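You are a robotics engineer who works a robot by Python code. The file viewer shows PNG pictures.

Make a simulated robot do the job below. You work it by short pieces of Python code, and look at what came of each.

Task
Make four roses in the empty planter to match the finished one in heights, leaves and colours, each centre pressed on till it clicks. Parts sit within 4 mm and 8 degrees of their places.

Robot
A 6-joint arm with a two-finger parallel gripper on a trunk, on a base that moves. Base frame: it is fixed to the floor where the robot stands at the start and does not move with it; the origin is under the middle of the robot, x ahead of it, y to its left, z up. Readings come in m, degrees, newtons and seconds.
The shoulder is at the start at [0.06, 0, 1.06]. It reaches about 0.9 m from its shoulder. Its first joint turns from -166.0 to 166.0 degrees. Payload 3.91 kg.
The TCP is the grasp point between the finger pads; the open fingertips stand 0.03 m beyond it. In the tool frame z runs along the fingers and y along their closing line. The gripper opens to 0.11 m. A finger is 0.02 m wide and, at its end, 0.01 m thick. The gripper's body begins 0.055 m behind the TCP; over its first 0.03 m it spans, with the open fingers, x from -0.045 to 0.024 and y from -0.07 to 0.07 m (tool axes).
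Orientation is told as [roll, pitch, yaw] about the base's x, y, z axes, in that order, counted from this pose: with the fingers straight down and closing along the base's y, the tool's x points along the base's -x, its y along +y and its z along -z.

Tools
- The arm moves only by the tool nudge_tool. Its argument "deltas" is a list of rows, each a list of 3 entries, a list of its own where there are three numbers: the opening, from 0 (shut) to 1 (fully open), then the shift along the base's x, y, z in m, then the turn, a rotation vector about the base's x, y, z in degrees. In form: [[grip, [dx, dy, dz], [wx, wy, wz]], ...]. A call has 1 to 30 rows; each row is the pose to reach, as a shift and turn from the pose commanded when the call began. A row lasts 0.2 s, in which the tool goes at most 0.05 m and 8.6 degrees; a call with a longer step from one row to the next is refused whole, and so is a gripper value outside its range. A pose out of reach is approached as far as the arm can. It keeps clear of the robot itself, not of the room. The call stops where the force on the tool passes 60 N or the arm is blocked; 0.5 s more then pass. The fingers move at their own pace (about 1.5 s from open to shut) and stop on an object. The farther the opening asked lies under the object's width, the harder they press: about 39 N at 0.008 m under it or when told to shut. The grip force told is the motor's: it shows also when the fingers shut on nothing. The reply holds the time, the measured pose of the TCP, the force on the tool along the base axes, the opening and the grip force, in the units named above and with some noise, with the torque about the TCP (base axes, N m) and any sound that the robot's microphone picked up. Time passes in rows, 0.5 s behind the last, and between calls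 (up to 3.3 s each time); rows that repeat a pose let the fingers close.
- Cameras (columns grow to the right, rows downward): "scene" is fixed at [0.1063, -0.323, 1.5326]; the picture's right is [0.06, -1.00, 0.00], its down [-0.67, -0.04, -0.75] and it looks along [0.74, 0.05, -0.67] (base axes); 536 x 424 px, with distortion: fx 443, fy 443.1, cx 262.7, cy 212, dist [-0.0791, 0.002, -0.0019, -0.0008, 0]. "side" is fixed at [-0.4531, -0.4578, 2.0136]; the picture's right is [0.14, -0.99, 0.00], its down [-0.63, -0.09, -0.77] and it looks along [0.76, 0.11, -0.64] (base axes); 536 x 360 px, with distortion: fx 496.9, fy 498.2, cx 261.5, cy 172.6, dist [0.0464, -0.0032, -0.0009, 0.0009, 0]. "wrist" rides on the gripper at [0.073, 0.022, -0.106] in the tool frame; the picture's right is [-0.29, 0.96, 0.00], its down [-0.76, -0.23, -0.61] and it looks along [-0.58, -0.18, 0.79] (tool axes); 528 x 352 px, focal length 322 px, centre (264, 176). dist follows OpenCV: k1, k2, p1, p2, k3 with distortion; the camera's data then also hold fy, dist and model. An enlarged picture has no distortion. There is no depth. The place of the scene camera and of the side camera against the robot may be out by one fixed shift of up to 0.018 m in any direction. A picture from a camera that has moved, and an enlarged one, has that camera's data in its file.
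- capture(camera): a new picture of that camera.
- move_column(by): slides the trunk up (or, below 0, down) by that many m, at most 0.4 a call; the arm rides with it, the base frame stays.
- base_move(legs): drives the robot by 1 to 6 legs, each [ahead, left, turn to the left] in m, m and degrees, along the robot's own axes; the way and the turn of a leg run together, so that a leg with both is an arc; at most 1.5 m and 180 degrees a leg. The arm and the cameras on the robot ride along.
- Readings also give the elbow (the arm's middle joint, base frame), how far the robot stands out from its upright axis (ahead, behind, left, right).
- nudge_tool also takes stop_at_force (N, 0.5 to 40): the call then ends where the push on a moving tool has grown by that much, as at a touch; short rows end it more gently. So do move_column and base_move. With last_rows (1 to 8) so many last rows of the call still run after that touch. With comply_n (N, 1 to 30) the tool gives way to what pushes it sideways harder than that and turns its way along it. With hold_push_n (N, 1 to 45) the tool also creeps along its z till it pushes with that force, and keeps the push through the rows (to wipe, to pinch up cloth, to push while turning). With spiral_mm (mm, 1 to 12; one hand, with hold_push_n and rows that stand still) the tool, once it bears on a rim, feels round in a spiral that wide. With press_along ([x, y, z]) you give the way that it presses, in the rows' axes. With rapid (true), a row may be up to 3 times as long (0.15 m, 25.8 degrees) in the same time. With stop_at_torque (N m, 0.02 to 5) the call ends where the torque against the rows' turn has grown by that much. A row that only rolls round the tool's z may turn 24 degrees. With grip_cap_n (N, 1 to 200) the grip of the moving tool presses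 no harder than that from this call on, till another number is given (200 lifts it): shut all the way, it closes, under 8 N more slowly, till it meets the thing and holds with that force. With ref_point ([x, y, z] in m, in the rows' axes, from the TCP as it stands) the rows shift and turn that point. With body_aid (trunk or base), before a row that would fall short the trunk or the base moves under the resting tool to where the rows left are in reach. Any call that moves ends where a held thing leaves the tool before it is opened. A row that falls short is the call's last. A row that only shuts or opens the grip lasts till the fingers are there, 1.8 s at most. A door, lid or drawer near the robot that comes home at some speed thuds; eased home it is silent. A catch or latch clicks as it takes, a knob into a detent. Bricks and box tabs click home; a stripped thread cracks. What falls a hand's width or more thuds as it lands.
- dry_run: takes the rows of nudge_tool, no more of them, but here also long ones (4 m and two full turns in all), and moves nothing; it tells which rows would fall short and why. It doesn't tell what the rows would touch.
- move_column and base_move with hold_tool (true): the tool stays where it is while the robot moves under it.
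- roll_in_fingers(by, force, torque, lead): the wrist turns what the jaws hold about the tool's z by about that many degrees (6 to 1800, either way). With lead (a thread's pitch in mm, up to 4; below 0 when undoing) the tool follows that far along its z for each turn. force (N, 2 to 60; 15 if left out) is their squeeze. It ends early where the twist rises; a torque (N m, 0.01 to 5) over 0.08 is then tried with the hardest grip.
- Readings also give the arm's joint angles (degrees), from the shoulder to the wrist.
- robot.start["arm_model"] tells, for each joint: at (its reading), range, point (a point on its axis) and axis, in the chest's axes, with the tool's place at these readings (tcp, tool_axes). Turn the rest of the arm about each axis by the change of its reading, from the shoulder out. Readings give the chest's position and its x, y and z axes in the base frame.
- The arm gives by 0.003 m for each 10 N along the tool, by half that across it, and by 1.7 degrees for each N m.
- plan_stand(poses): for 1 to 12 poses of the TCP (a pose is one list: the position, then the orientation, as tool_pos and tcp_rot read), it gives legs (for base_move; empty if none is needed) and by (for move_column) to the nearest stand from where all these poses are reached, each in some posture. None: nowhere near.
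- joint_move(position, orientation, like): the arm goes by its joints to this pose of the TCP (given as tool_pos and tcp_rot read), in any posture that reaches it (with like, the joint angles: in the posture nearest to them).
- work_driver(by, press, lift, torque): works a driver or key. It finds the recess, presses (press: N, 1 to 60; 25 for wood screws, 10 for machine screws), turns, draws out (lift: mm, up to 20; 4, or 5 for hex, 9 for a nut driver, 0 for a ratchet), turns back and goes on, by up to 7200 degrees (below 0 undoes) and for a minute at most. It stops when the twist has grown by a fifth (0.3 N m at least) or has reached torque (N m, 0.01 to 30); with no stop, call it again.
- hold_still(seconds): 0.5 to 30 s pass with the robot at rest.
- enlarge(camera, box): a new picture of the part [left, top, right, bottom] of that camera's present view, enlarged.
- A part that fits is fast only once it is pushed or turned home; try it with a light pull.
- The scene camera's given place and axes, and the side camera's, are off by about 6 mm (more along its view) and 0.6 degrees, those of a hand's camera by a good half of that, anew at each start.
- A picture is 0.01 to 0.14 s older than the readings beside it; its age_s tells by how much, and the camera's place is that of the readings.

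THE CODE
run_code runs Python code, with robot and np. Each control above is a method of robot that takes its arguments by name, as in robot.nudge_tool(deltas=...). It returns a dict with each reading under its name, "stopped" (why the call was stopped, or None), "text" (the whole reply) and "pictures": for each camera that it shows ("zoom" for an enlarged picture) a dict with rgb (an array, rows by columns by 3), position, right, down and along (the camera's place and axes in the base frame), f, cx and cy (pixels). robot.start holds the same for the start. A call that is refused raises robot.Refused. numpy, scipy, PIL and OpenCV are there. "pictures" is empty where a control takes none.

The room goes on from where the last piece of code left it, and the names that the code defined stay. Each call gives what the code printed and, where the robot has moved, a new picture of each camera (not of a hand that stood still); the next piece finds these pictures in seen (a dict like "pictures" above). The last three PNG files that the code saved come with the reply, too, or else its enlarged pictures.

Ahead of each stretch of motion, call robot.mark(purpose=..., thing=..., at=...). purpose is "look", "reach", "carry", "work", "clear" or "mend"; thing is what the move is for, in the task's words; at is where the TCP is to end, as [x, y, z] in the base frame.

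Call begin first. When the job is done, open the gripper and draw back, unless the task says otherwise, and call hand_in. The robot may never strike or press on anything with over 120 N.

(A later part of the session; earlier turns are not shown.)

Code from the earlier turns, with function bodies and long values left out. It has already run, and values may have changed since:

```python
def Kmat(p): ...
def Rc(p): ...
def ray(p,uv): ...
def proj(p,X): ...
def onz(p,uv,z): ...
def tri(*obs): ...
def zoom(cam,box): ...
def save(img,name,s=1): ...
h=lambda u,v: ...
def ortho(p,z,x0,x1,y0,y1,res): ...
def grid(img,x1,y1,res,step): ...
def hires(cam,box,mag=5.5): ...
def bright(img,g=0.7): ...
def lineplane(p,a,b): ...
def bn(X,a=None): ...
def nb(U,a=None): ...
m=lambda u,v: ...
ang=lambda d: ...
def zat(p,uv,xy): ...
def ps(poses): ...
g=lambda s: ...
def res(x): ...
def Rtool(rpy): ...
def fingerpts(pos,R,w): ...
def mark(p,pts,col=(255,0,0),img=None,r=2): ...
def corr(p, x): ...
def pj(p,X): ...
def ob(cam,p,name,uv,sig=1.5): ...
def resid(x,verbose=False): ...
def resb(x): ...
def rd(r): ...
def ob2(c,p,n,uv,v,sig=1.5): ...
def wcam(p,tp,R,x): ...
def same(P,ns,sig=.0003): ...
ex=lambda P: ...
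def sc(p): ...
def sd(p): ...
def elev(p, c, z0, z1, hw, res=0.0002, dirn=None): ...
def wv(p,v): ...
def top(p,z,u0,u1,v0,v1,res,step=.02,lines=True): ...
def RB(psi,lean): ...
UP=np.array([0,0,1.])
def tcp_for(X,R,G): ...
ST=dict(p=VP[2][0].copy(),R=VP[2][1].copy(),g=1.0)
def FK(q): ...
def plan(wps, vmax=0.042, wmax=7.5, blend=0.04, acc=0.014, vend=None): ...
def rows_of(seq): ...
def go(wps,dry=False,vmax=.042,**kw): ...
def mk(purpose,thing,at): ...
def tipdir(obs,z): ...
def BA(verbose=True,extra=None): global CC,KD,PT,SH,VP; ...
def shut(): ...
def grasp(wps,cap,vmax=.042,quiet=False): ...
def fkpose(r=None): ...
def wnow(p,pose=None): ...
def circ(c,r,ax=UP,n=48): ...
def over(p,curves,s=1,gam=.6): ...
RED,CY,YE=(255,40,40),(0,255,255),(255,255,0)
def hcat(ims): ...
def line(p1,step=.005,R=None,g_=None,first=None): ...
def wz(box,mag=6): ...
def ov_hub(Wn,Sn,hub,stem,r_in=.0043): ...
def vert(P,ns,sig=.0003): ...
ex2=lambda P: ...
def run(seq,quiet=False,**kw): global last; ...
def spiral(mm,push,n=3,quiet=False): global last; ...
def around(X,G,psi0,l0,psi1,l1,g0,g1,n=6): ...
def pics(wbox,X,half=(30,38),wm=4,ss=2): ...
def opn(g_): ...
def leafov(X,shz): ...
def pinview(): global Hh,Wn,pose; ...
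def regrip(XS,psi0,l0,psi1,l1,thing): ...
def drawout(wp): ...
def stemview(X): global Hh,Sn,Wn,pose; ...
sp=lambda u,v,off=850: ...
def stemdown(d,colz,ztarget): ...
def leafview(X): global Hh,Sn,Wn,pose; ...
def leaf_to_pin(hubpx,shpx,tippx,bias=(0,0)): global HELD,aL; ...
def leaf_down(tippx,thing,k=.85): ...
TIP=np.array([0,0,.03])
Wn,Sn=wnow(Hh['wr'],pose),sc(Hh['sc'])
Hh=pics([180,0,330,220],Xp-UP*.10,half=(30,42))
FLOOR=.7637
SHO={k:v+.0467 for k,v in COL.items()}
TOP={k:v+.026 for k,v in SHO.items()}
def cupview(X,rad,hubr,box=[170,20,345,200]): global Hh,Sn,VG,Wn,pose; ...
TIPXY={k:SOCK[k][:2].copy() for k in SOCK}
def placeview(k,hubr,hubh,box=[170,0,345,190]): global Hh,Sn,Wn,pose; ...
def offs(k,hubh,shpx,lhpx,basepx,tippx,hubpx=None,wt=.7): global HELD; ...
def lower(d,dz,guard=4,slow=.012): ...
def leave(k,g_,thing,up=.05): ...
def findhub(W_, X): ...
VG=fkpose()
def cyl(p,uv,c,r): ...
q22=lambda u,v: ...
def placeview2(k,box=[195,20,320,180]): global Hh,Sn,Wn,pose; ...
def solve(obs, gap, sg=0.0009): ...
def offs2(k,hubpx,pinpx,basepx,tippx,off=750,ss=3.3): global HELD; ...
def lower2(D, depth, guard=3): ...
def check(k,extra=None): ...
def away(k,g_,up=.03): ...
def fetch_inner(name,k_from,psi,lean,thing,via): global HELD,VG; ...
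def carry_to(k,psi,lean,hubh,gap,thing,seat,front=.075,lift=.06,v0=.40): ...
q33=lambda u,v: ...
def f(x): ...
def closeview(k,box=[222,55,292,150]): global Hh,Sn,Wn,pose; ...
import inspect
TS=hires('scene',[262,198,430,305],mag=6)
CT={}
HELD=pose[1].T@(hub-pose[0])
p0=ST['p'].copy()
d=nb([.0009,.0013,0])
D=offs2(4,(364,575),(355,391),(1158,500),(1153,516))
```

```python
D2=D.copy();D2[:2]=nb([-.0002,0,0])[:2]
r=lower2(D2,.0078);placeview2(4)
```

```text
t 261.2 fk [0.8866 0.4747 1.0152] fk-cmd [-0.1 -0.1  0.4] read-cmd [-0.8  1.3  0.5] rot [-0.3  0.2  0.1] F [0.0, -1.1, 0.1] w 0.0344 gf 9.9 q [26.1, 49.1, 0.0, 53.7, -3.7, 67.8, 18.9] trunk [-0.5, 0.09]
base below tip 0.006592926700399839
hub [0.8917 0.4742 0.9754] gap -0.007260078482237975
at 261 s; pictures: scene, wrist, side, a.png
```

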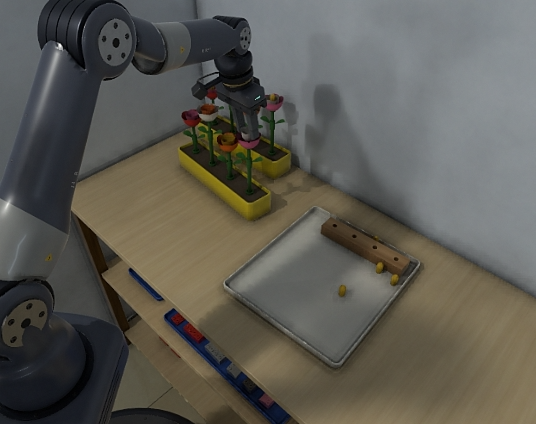

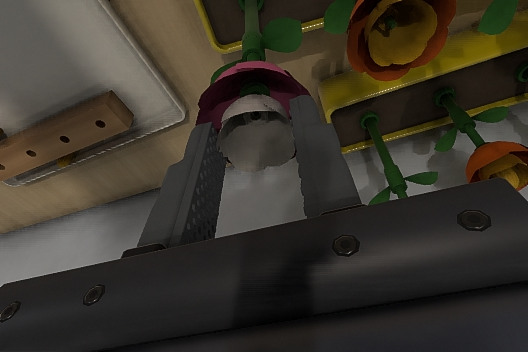

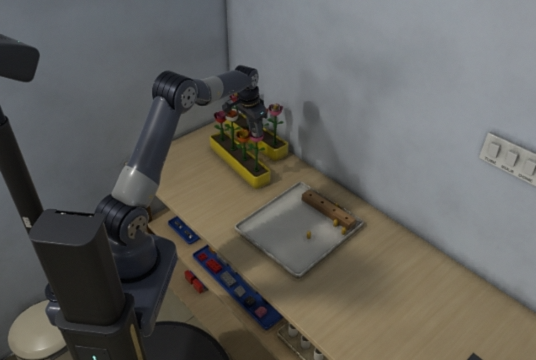

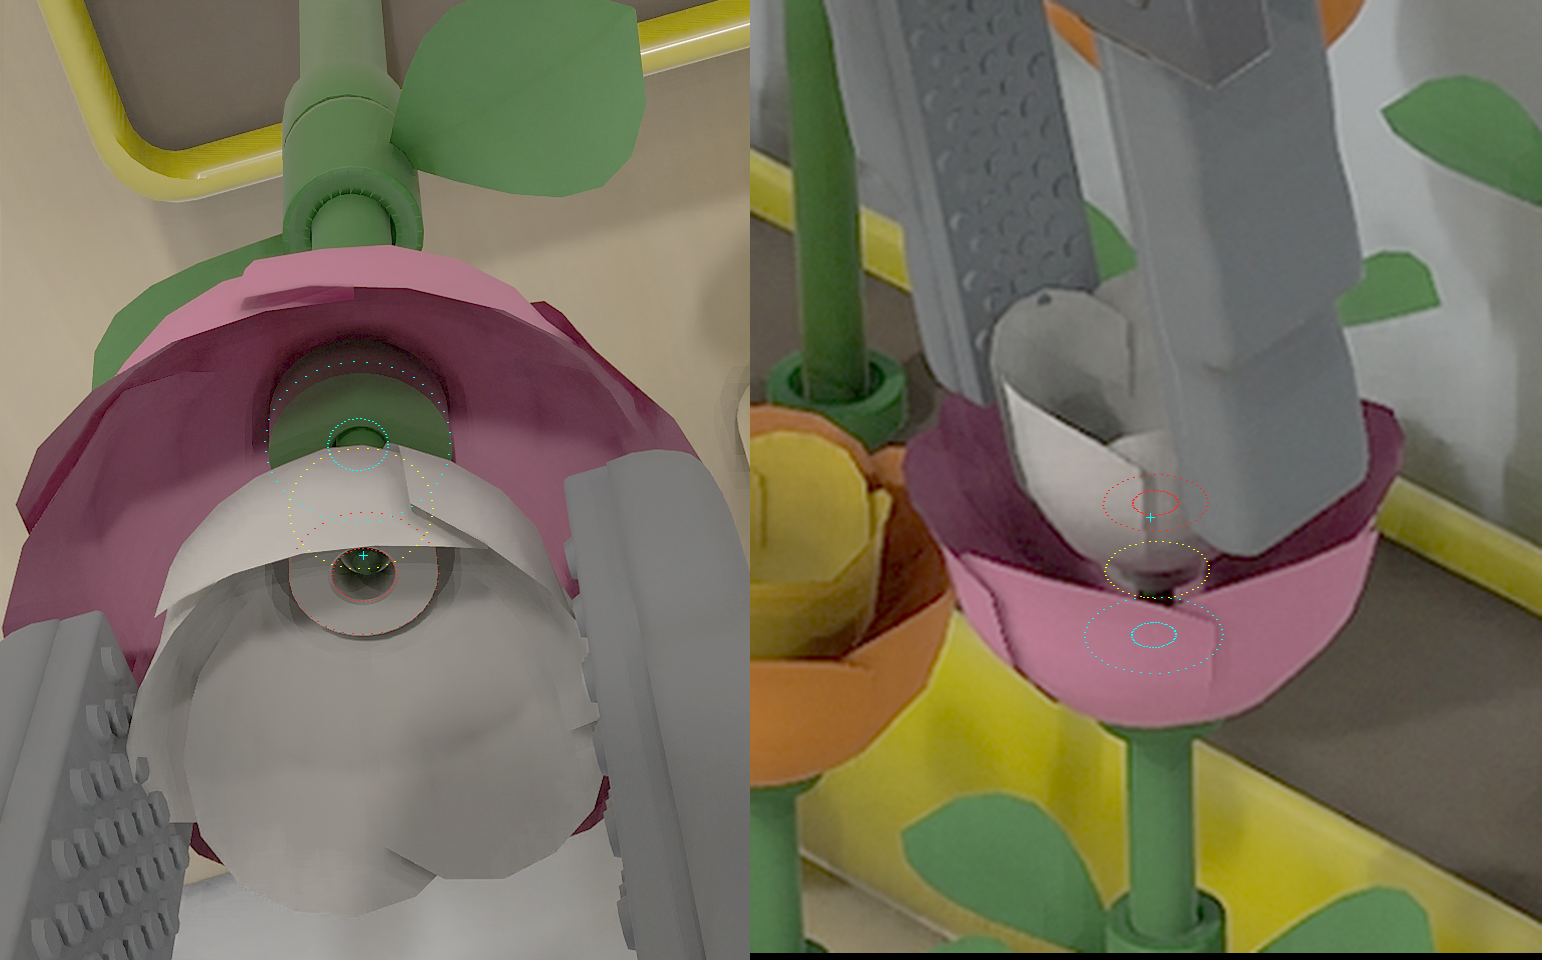

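```python
mk('clear','white inner cup',ST['p']+UP*.03)
r=opn(.42);Hc=check(4)
```

```text
at 262 s; pictures: scene, wrist, side, a.png
```

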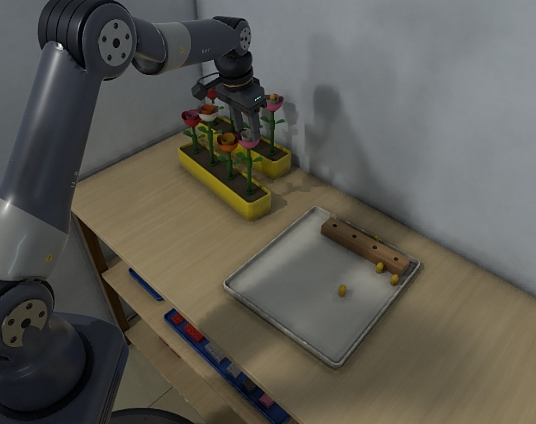

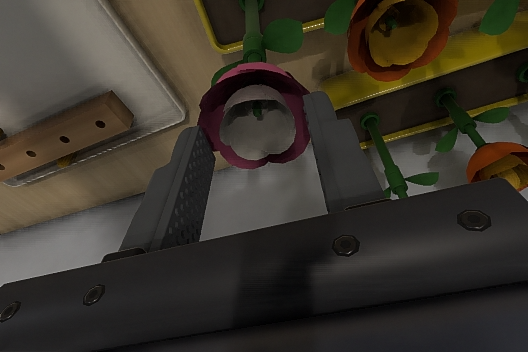

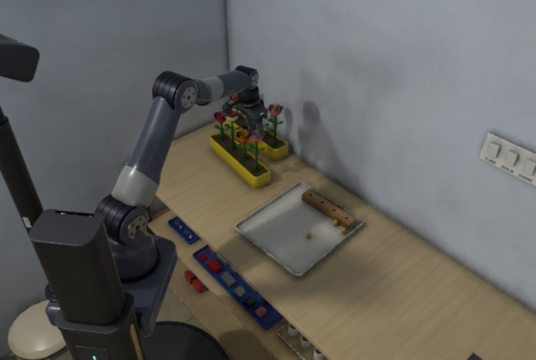

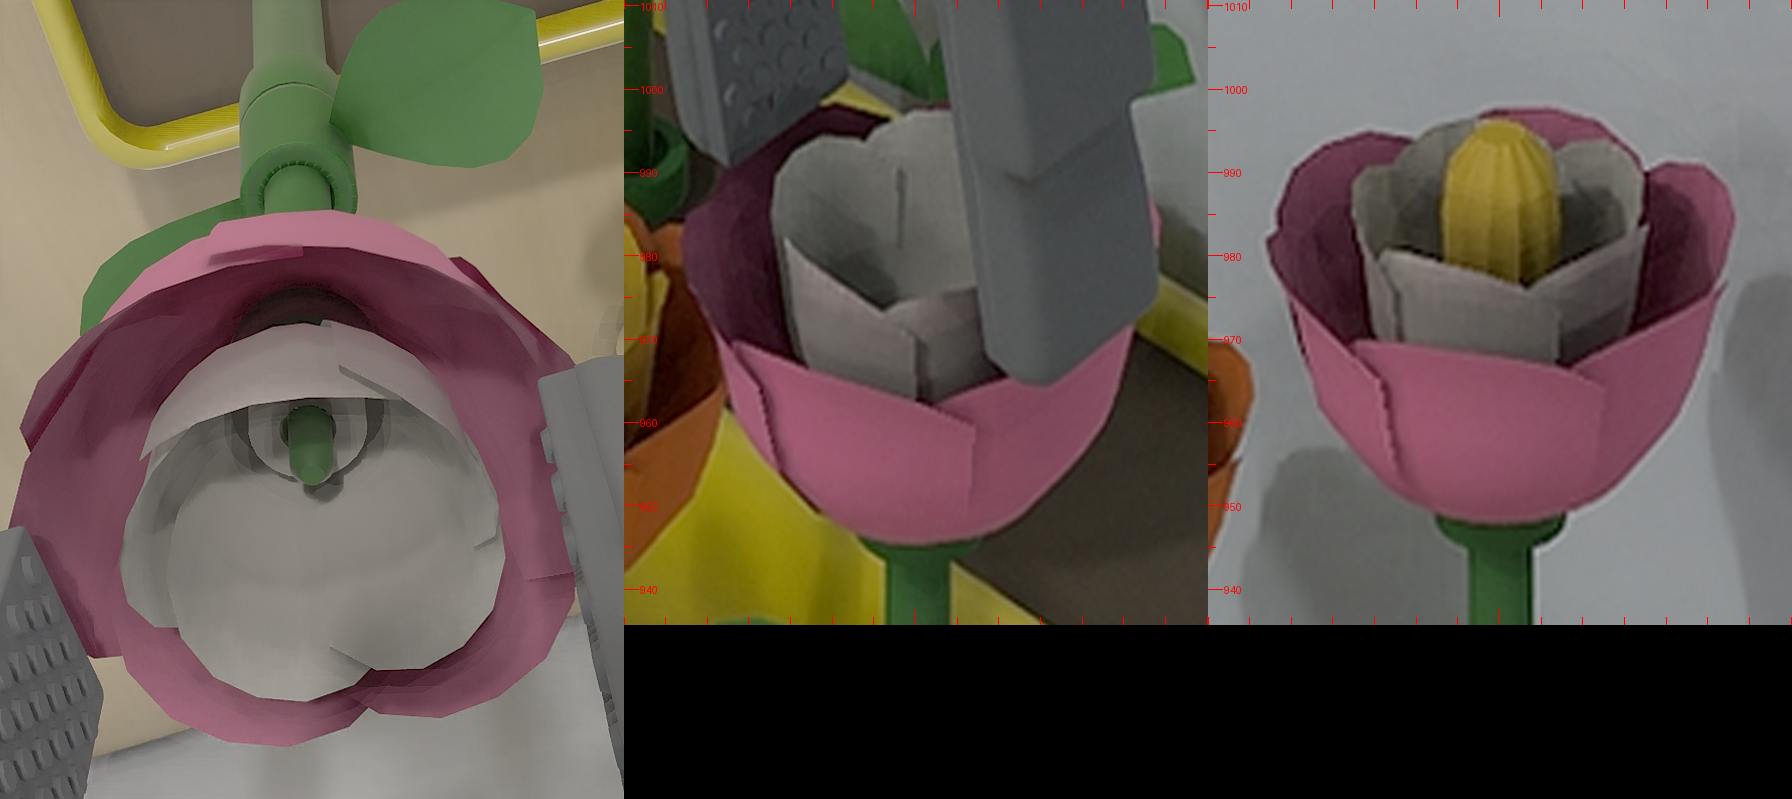

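```python
pose=fkpose();Wn=wnow(Hc['wr'],pose)
t4=onz(Wn,(313,474),TOP[4]);print('tip',bn(t4),bn(np.r_[TIPXY[4],0]))
for dz in (.006,.007,.008,.009): print(dz,bn(onz(Wn,(309,428),TOP[4]-dz)))
cv=[(circ(np.r_[t4[:2],SHO[4]+.0383],.0172),CY),(circ(np.r_[t4[:2],SHO[4]+.019],.006),RED),(circ(np.r_[t4[:2],SHO[4]+.019],.0026),RED),(t4,YE)]
save(hcat([over(Wn,cv,1.3,.5),over(sc(Hc['sc']),cv,3.6,.5)]),'a.png')
for k,dx in zip(CT,(.0008,.00045,.0003,.0004)):
    v=CT[k]-sc(TS)['position'];e=np.cross(v,UP);e/=np.linalg.norm(e);CT[k]=CT[k]+e*dx;print(k,bn(CT[k]))
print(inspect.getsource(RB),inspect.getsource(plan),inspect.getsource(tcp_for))
```

```text
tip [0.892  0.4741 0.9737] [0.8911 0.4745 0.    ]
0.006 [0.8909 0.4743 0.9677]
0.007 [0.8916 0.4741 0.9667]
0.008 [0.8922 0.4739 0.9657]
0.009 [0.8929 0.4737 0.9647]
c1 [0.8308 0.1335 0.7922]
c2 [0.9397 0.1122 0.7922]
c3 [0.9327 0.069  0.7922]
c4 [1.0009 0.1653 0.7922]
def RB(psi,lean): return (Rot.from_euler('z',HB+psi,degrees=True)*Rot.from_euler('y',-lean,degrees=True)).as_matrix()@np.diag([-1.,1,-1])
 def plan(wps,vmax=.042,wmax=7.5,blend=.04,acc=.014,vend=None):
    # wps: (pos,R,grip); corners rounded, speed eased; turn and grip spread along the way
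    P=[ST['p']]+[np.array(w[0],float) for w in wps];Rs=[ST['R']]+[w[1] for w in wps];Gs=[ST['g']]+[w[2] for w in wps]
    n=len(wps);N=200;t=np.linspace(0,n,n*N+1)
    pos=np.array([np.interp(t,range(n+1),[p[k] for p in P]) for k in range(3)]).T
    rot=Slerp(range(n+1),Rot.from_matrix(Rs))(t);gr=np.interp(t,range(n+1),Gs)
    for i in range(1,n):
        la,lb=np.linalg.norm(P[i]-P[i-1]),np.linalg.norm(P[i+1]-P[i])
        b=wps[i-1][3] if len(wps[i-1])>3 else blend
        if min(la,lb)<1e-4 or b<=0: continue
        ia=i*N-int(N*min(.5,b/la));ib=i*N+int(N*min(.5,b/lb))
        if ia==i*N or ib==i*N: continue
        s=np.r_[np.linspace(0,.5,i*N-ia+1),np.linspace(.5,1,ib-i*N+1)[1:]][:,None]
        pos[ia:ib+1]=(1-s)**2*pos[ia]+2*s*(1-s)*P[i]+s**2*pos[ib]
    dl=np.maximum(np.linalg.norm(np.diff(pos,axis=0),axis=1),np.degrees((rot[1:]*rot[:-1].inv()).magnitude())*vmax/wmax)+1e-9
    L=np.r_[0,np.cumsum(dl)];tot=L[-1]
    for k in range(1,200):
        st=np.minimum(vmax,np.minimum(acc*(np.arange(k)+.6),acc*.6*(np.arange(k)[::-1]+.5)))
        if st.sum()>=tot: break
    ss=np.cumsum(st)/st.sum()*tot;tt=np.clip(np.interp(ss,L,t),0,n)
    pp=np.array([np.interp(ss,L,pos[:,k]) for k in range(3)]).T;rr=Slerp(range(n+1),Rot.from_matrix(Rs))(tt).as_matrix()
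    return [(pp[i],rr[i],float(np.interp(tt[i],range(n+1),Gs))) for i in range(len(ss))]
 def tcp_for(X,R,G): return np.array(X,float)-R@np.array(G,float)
at 262 s; pictures: a.png
```

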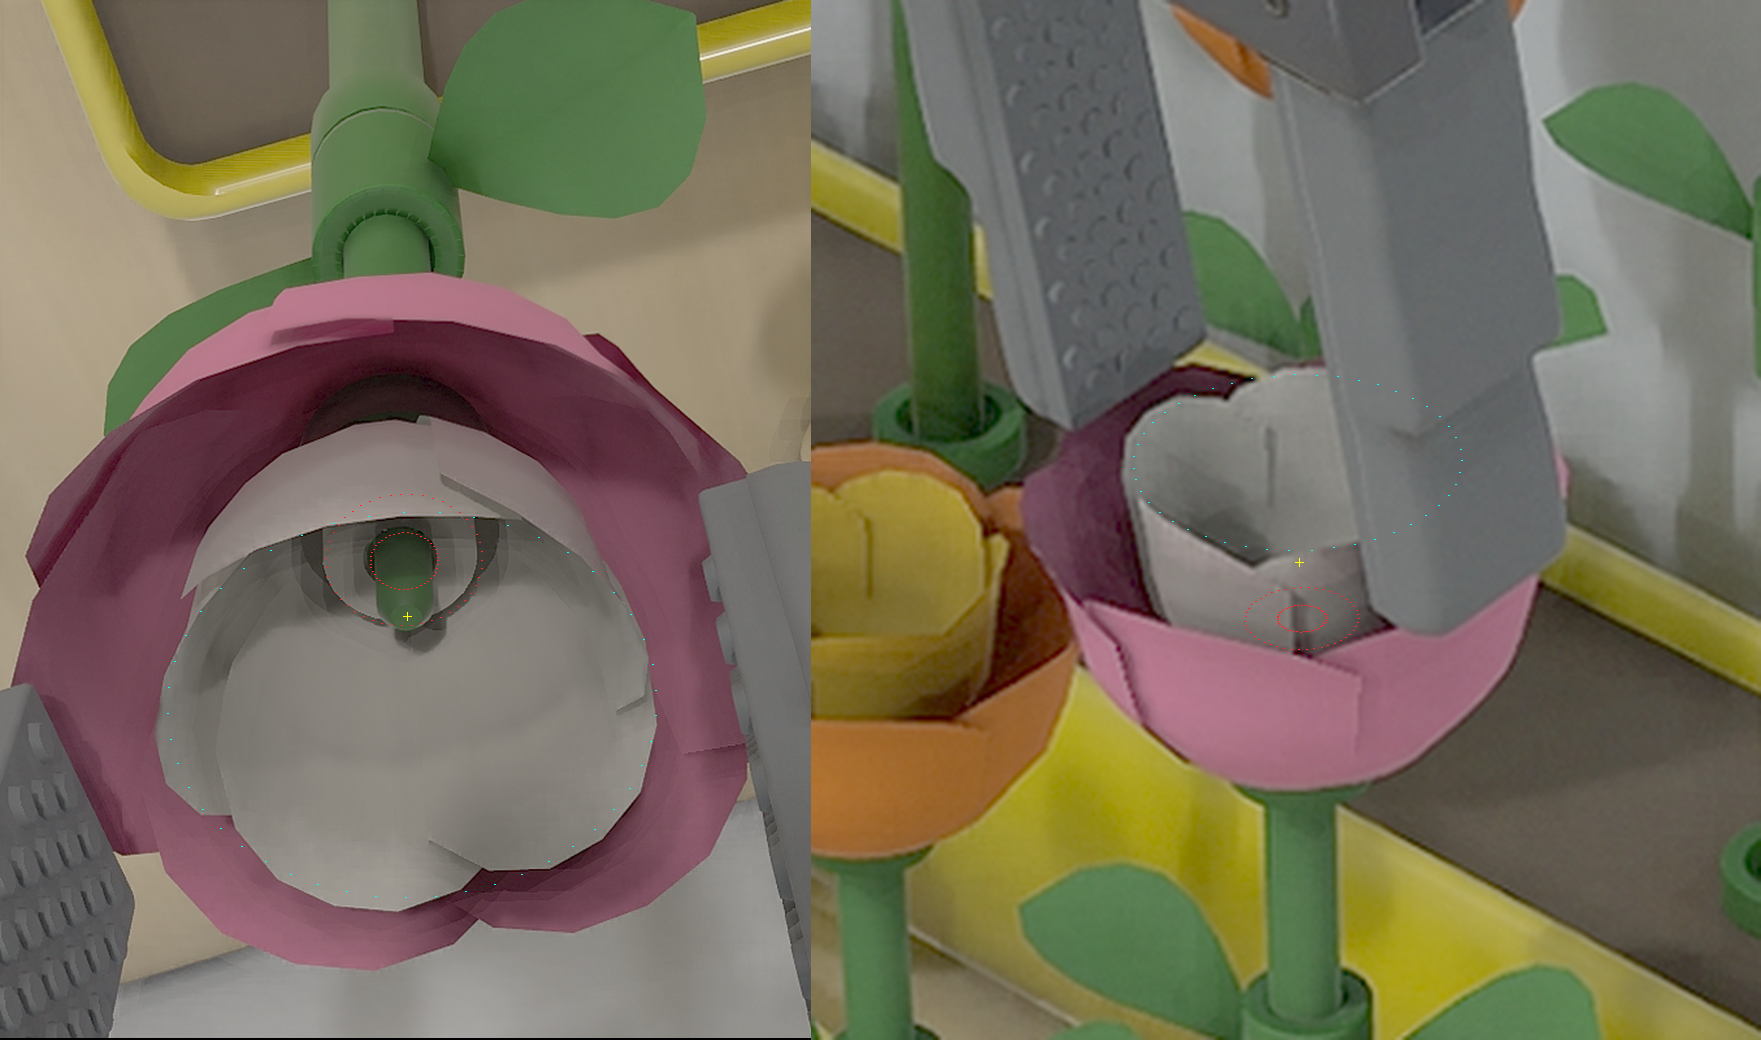

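```python
CH_=.0287;CTOP=FLOOR+CH_
def centre_pose(name,psi,lean,d,off):
    Rg=RB(psi,lean);e=nb([np.cos(np.radians(psi)),np.sin(np.radians(psi)),0])
    Xt=np.r_[CT[name][:2],CTOP-d+off*np.tan(np.radians(lean))]+e*off
    return tcp_for(Xt,Rg,TIP),Rg
def centre_wps(name,psi,lean,d,off,pre,g_=.27):
    pg,Rg=centre_pose(name,psi,lean,d,off)
    return pre+[(pg+UP*.05,Rg,g_,.03),(pg,Rg,g_)]
def held_view(name,box=[200,50,320,170]):
    global Hh,pose,Wn,Sn,HELD,VG
    X=np.r_[CT[name][:2],FLOOR]
    Hh=pics(box,X+UP*.018,half=(18,20),wm=6);pose=VG=fkpose();Wn,Sn=wnow(Hh['wr'],pose),sc(Hh['sc'])
    HELD=pose[1].T@(X-pose[0]);print('HELD',HELD*1000)
    cv=[(circ(X,.0064),CY),(circ(X+UP*CH_,.003),RED)]
    save(hcat([over(Wn,cv,1.2,.5),over(Sn,cv,3.6,.6)]),'a.png')
p0=ST['p'].copy()
pre=[(p0+UP*.03,ST['R'],.42,.02),(nb([.87,.37,1.035]),RB(-3,7),.38,.06)]
wps=centre_wps('c1',-3,0,.0095,0,pre)
seq=plan(wps);print(np.round([bn(s[0]) for s in seq],3))
print(robot.dry_run(deltas=rows_of(seq))['text'])
mk('reach','centre for the pink rose',wps[-1][0])
r=grasp(wps,20);held_view('c1')
```

```text
[[0.887 0.475 1.022]
 [0.886 0.469 1.041]
 [0.881 0.436 1.041]
 [0.875 0.399 1.036]
 [0.869 0.362 1.024]
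 [0.863 0.329 1.005]
 [0.858 0.298 0.983]
 [0.853 0.267 0.96 ]
 [0.848 0.236 0.938]
 [0.843 0.205 0.915]
 [0.838 0.174 0.892]
 [0.833 0.147 0.871]
 [0.831 0.134 0.848]
 [0.831 0.134 0.828]
 [0.831 0.134 0.817]
 [0.831 0.134 0.813]]
every row is in reach
t 267.0 fk [0.8298 0.1346 0.8131] fk-cmd [-1.   1.1  0.2] read-cmd [-0.5  2.6  0.2] rot [0.1 0.  0.1] F [-0.4, 1.1, 0.5] w 0.0125 gf 19.8 q [61.0, 65.0, 0.0, 61.2, 0.0, 53.9, -17.1] trunk [-0.5, 0.09]
['mean force: [-0.06, -0.09, 0.05]']
HELD [-1.1051 -1.1018 49.41  ]
at 267 s; pictures: scene, wrist, side, a.png
```

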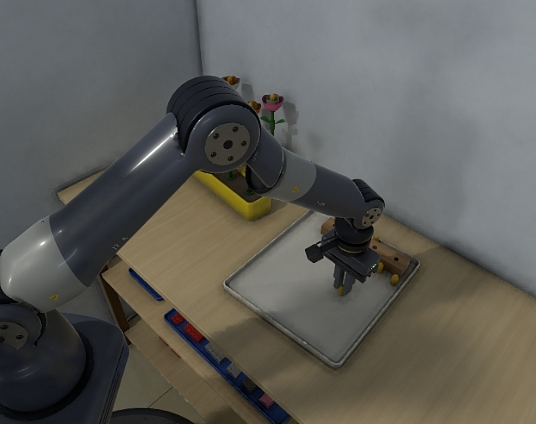

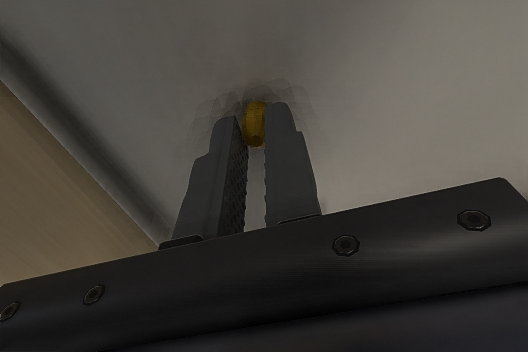

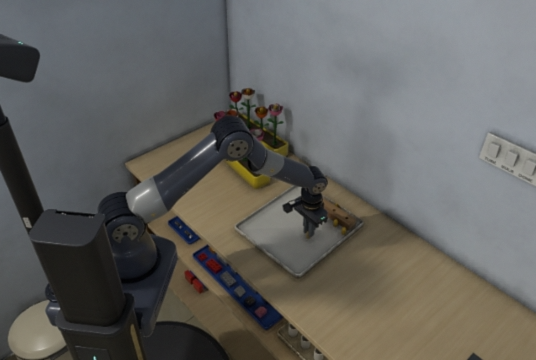

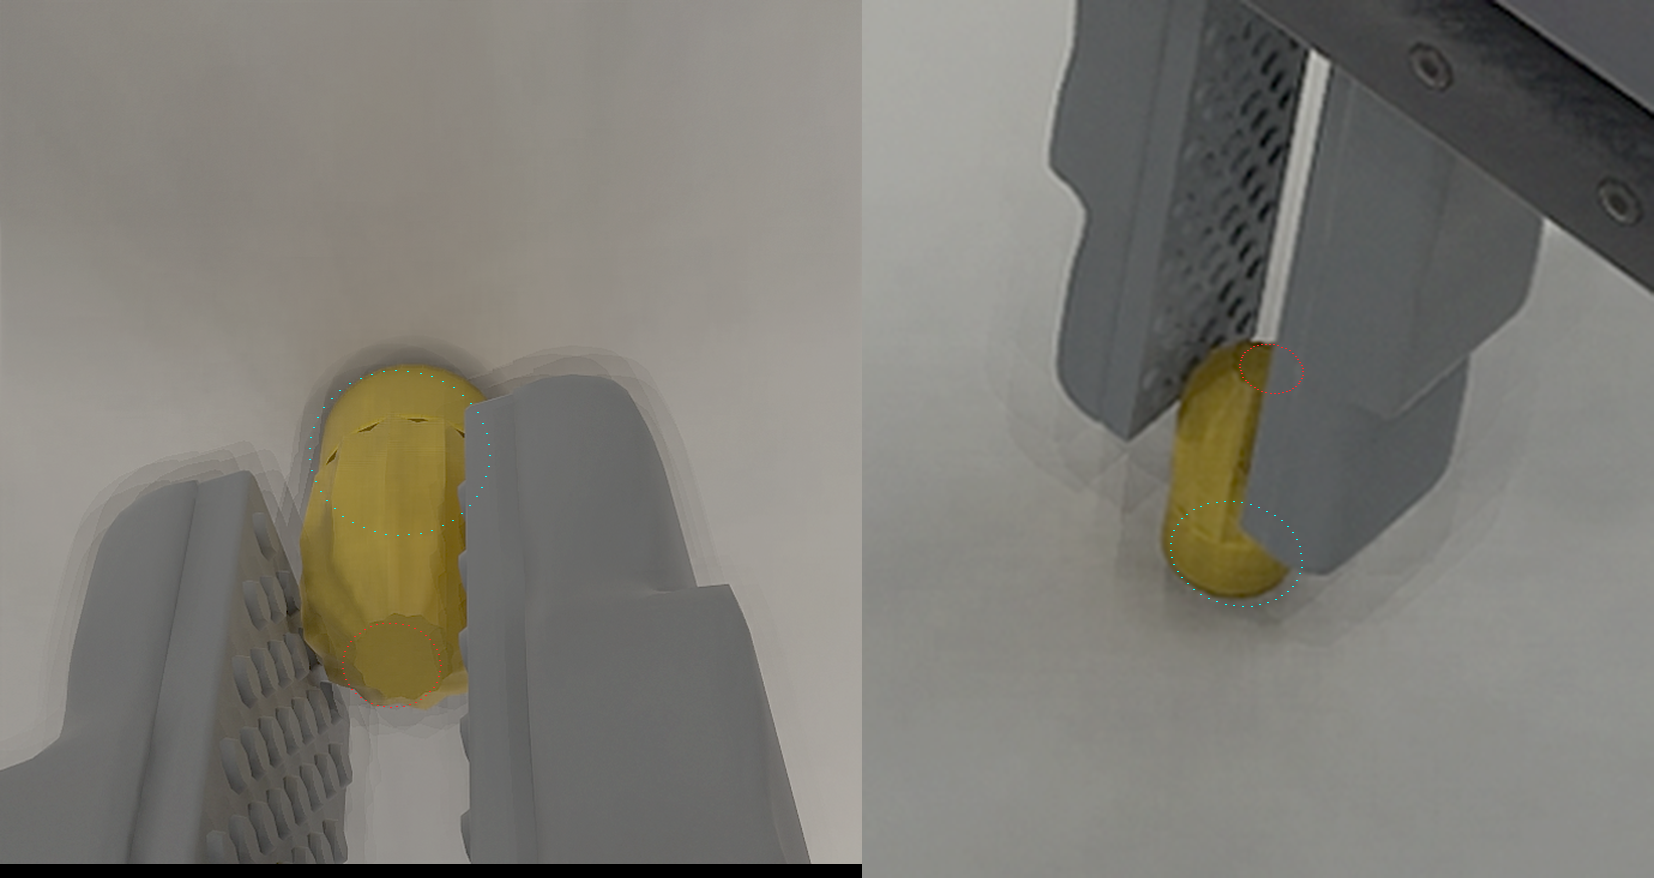

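```python
Xb=onz(Wn,g(1.2)(407,447),FLOOR);HELD=pose[1].T@(Xb-pose[0]);print(HELD*1000)
TIPXY[4]=nb([.8917,.4743,0])[:2]
CBOX=[215,45,305,155]
def cview(k,box=CBOX,s=1.5):
    global Hh,pose,Wn,Sn
    Hh=pics(box,np.r_[TIPXY[k],TOP[k]+.018],half=(17,20),wm=6);pose=fkpose();Wn,Sn=wnow(Hh['wr'],pose),sc(Hh['sc'])
    B=pose[0]+pose[1]@HELD;print('base',bn(B),'gap',B[2]-TOP[k]);t_=np.r_[TIPXY[k],TOP[k]]
    cv=[(circ(B,.0064),RED),(B,RED),(circ(t_-UP*.0072,.006),CY),(circ(t_-UP*.0072,.0026),CY),(t_,CY)]
    save(hcat([over(Wn,cv,s,.45),over(Sn,cv,4,.5)]),'a.png')
carry_to(4,-3,0,0,.016,'centre for the pink rose',SHO[4]+.0205,lift=.06)
cview(4)
```

```text
[-0.6766 -0.3997 49.4112]
t 271.4 fk [0.8907 0.4736 1.0404] fk-cmd [-0.3  0.1  0.3] read-cmd [-1.   2.9 -0.6] rot [-0.1  0.   0.1] F [-0.1, 0.3, -0.7] w 0.0125 gf 20.0 q [27.4, 54.8, 0.0, 38.4, -0.1, 86.8, 16.5] trunk [-0.5, 0.09]
base [0.8914 0.4731 0.991 ] gap 0.017259072127769892
at 271 s; pictures: scene, wrist, side, a.png
```

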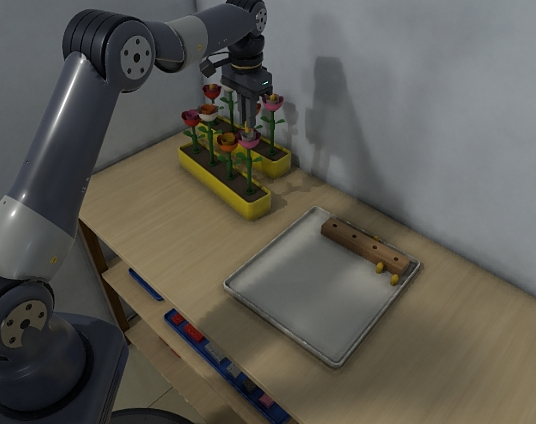

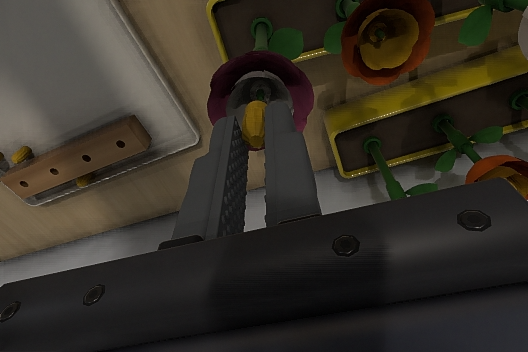

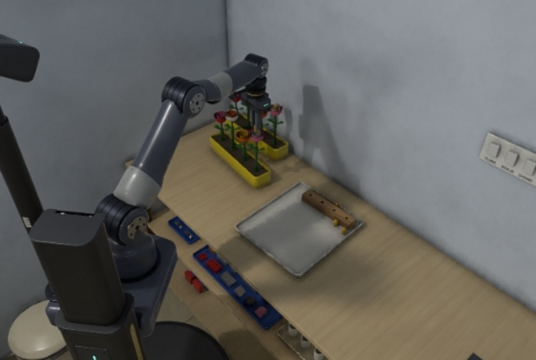

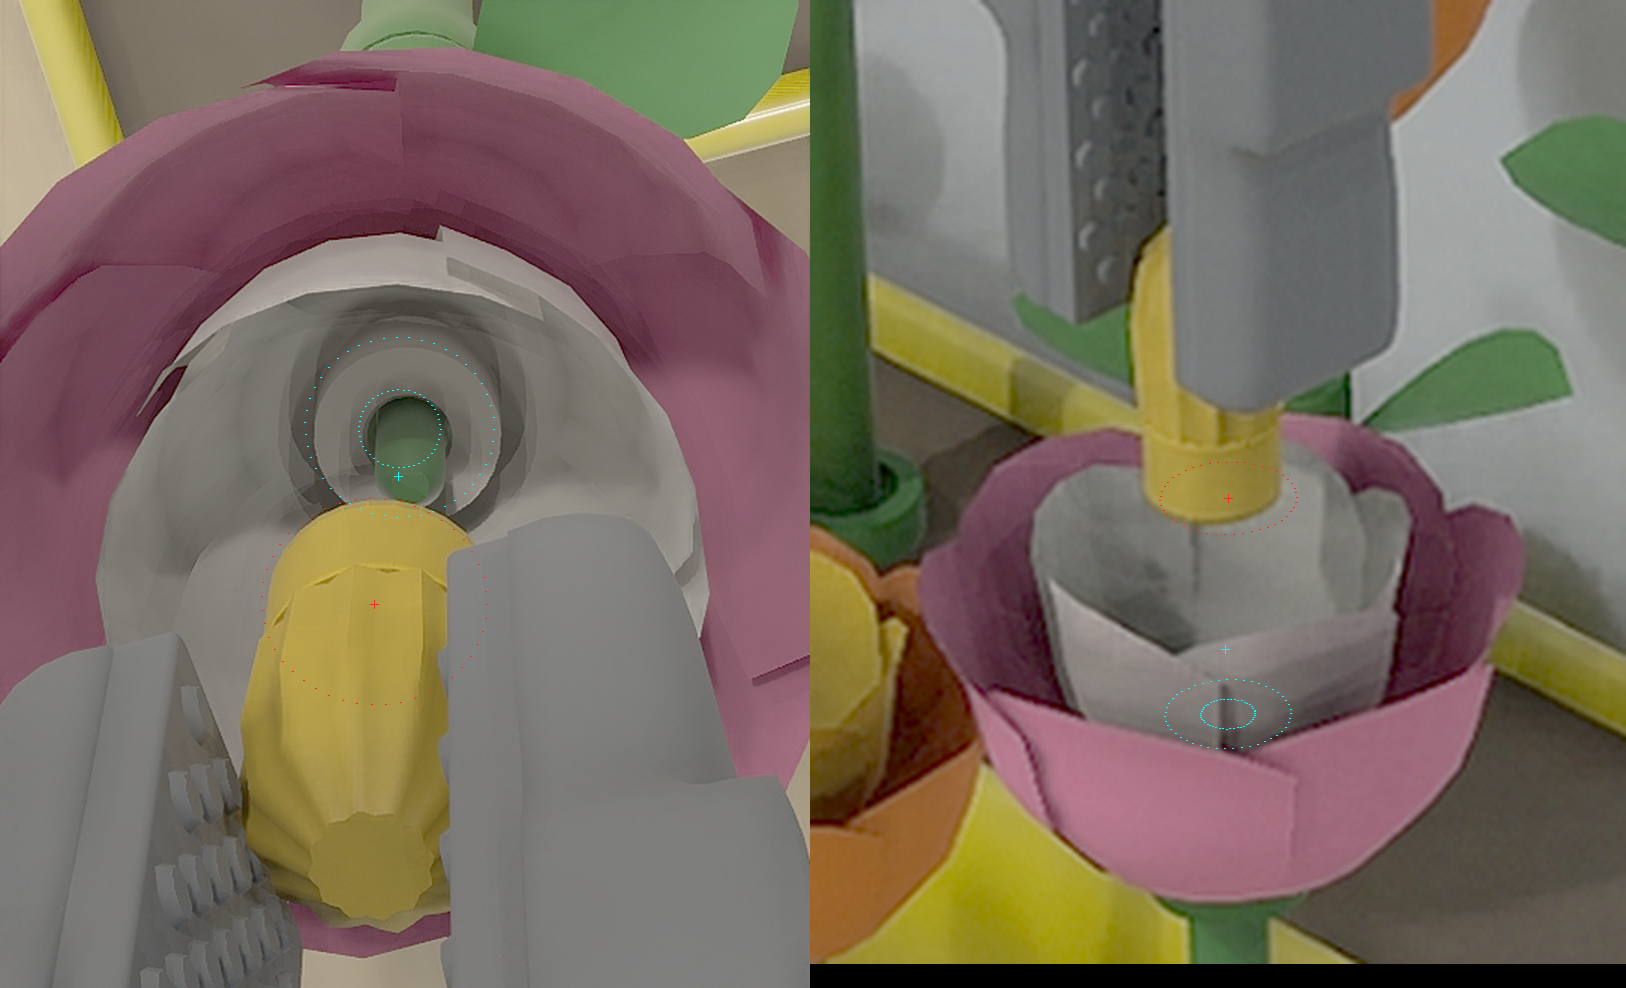

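```python
def solve2(obs,gap,sg=.0008):
    A_=[np.array([0,0,1.])/sg];b_=[-gap/sg]
    for c,B,Tt,s1,s2 in obs:
        v=(B+Tt)/2-c['position'];v/=np.linalg.norm(v);e1=np.cross(v,UP);e1/=np.linalg.norm(e1);e2=np.cross(e1,v)
        for e,s_ in((e1,s1),(e2,s2)): A_.append(e/s_);b_.append(e@(Tt-B)/s_)
    A_=np.array(A_);D=np.linalg.lstsq(A_,np.array(b_),rcond=None)[0]
    print('tip-base',bn(D)*1000,'sd',np.sqrt(np.diag(np.linalg.inv(A_.T@A_)))*1000,'res',A_@D-b_);return D
B=pose[0]+pose[1]@HELD;Tt=onz(Wn,g(1.5)(410,485),TOP[4]);print(bn(Tt),bn(Tt-B)*1000)
print('hub',bn(onz(Wn,g(1.5)(407,436),TOP[4]-.0072)))
B2=onz(Sn,g(4)(1212-810,486),B[2]);T2=onz(Sn,g(4)(1225-810,649),TOP[4]);print(bn(B2),bn(T2),bn(T2-B2)*1000)
D=solve2([(Wn,B,Tt,.0003,.0003),(Sn,B2,T2,.0004,.0008)],B[2]-TOP[4])
```

```text
[0.8925 0.4748 0.9737] [  1.0903   1.6616 -17.2591]
hub [0.8923 0.4746 0.9665]
[0.8918 0.4757 0.991 ] [0.8917 0.4744 0.9737] [ -0.1323  -1.3085 -17.2591]
tip-base [  1.7603   1.2589 -18.4366] sd [0.3286 0.2861 0.5639] res [-1.4719  0.4196  0.6697 -0.958   0.844 ]
at 271 s; pictures: none, as the robot has not moved
```

```python
def descend(d_uv,dz,guard=3):
    p0=ST['p'].copy();d=nb([d_uv[0],d_uv[1],0]);n=max(2,int(np.ceil(dz/.0045)))
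    zs=np.linspace(0,dz,n+1)[1:]
    return run([(p0+d*min(1,(i+1)/2)-UP*z,ST['R'],0) for i,z in enumerate(zs)],stop_at_force=guard)
r=descend((.0009,.0014),.0155);cview(4)
```

```text
t 272.7 fk [0.8926 0.473  1.0237] fk-cmd [ 0.6 -2.  -0.9] read-cmd [-0.4  0.9 -1.9] rot [-0.1  0.   0. ] F [0.4, 0.5, 1.0] w 0.0125 gf 20.1 q [27.5, 55.7, 0.0, 39.6, -0.1, 84.7, 16.5] trunk [-0.5, 0.09]
base [0.8932 0.4725 0.9743] gap 0.0006340368064028379
at 273 s; pictures: scene, wrist, side, a.png
```

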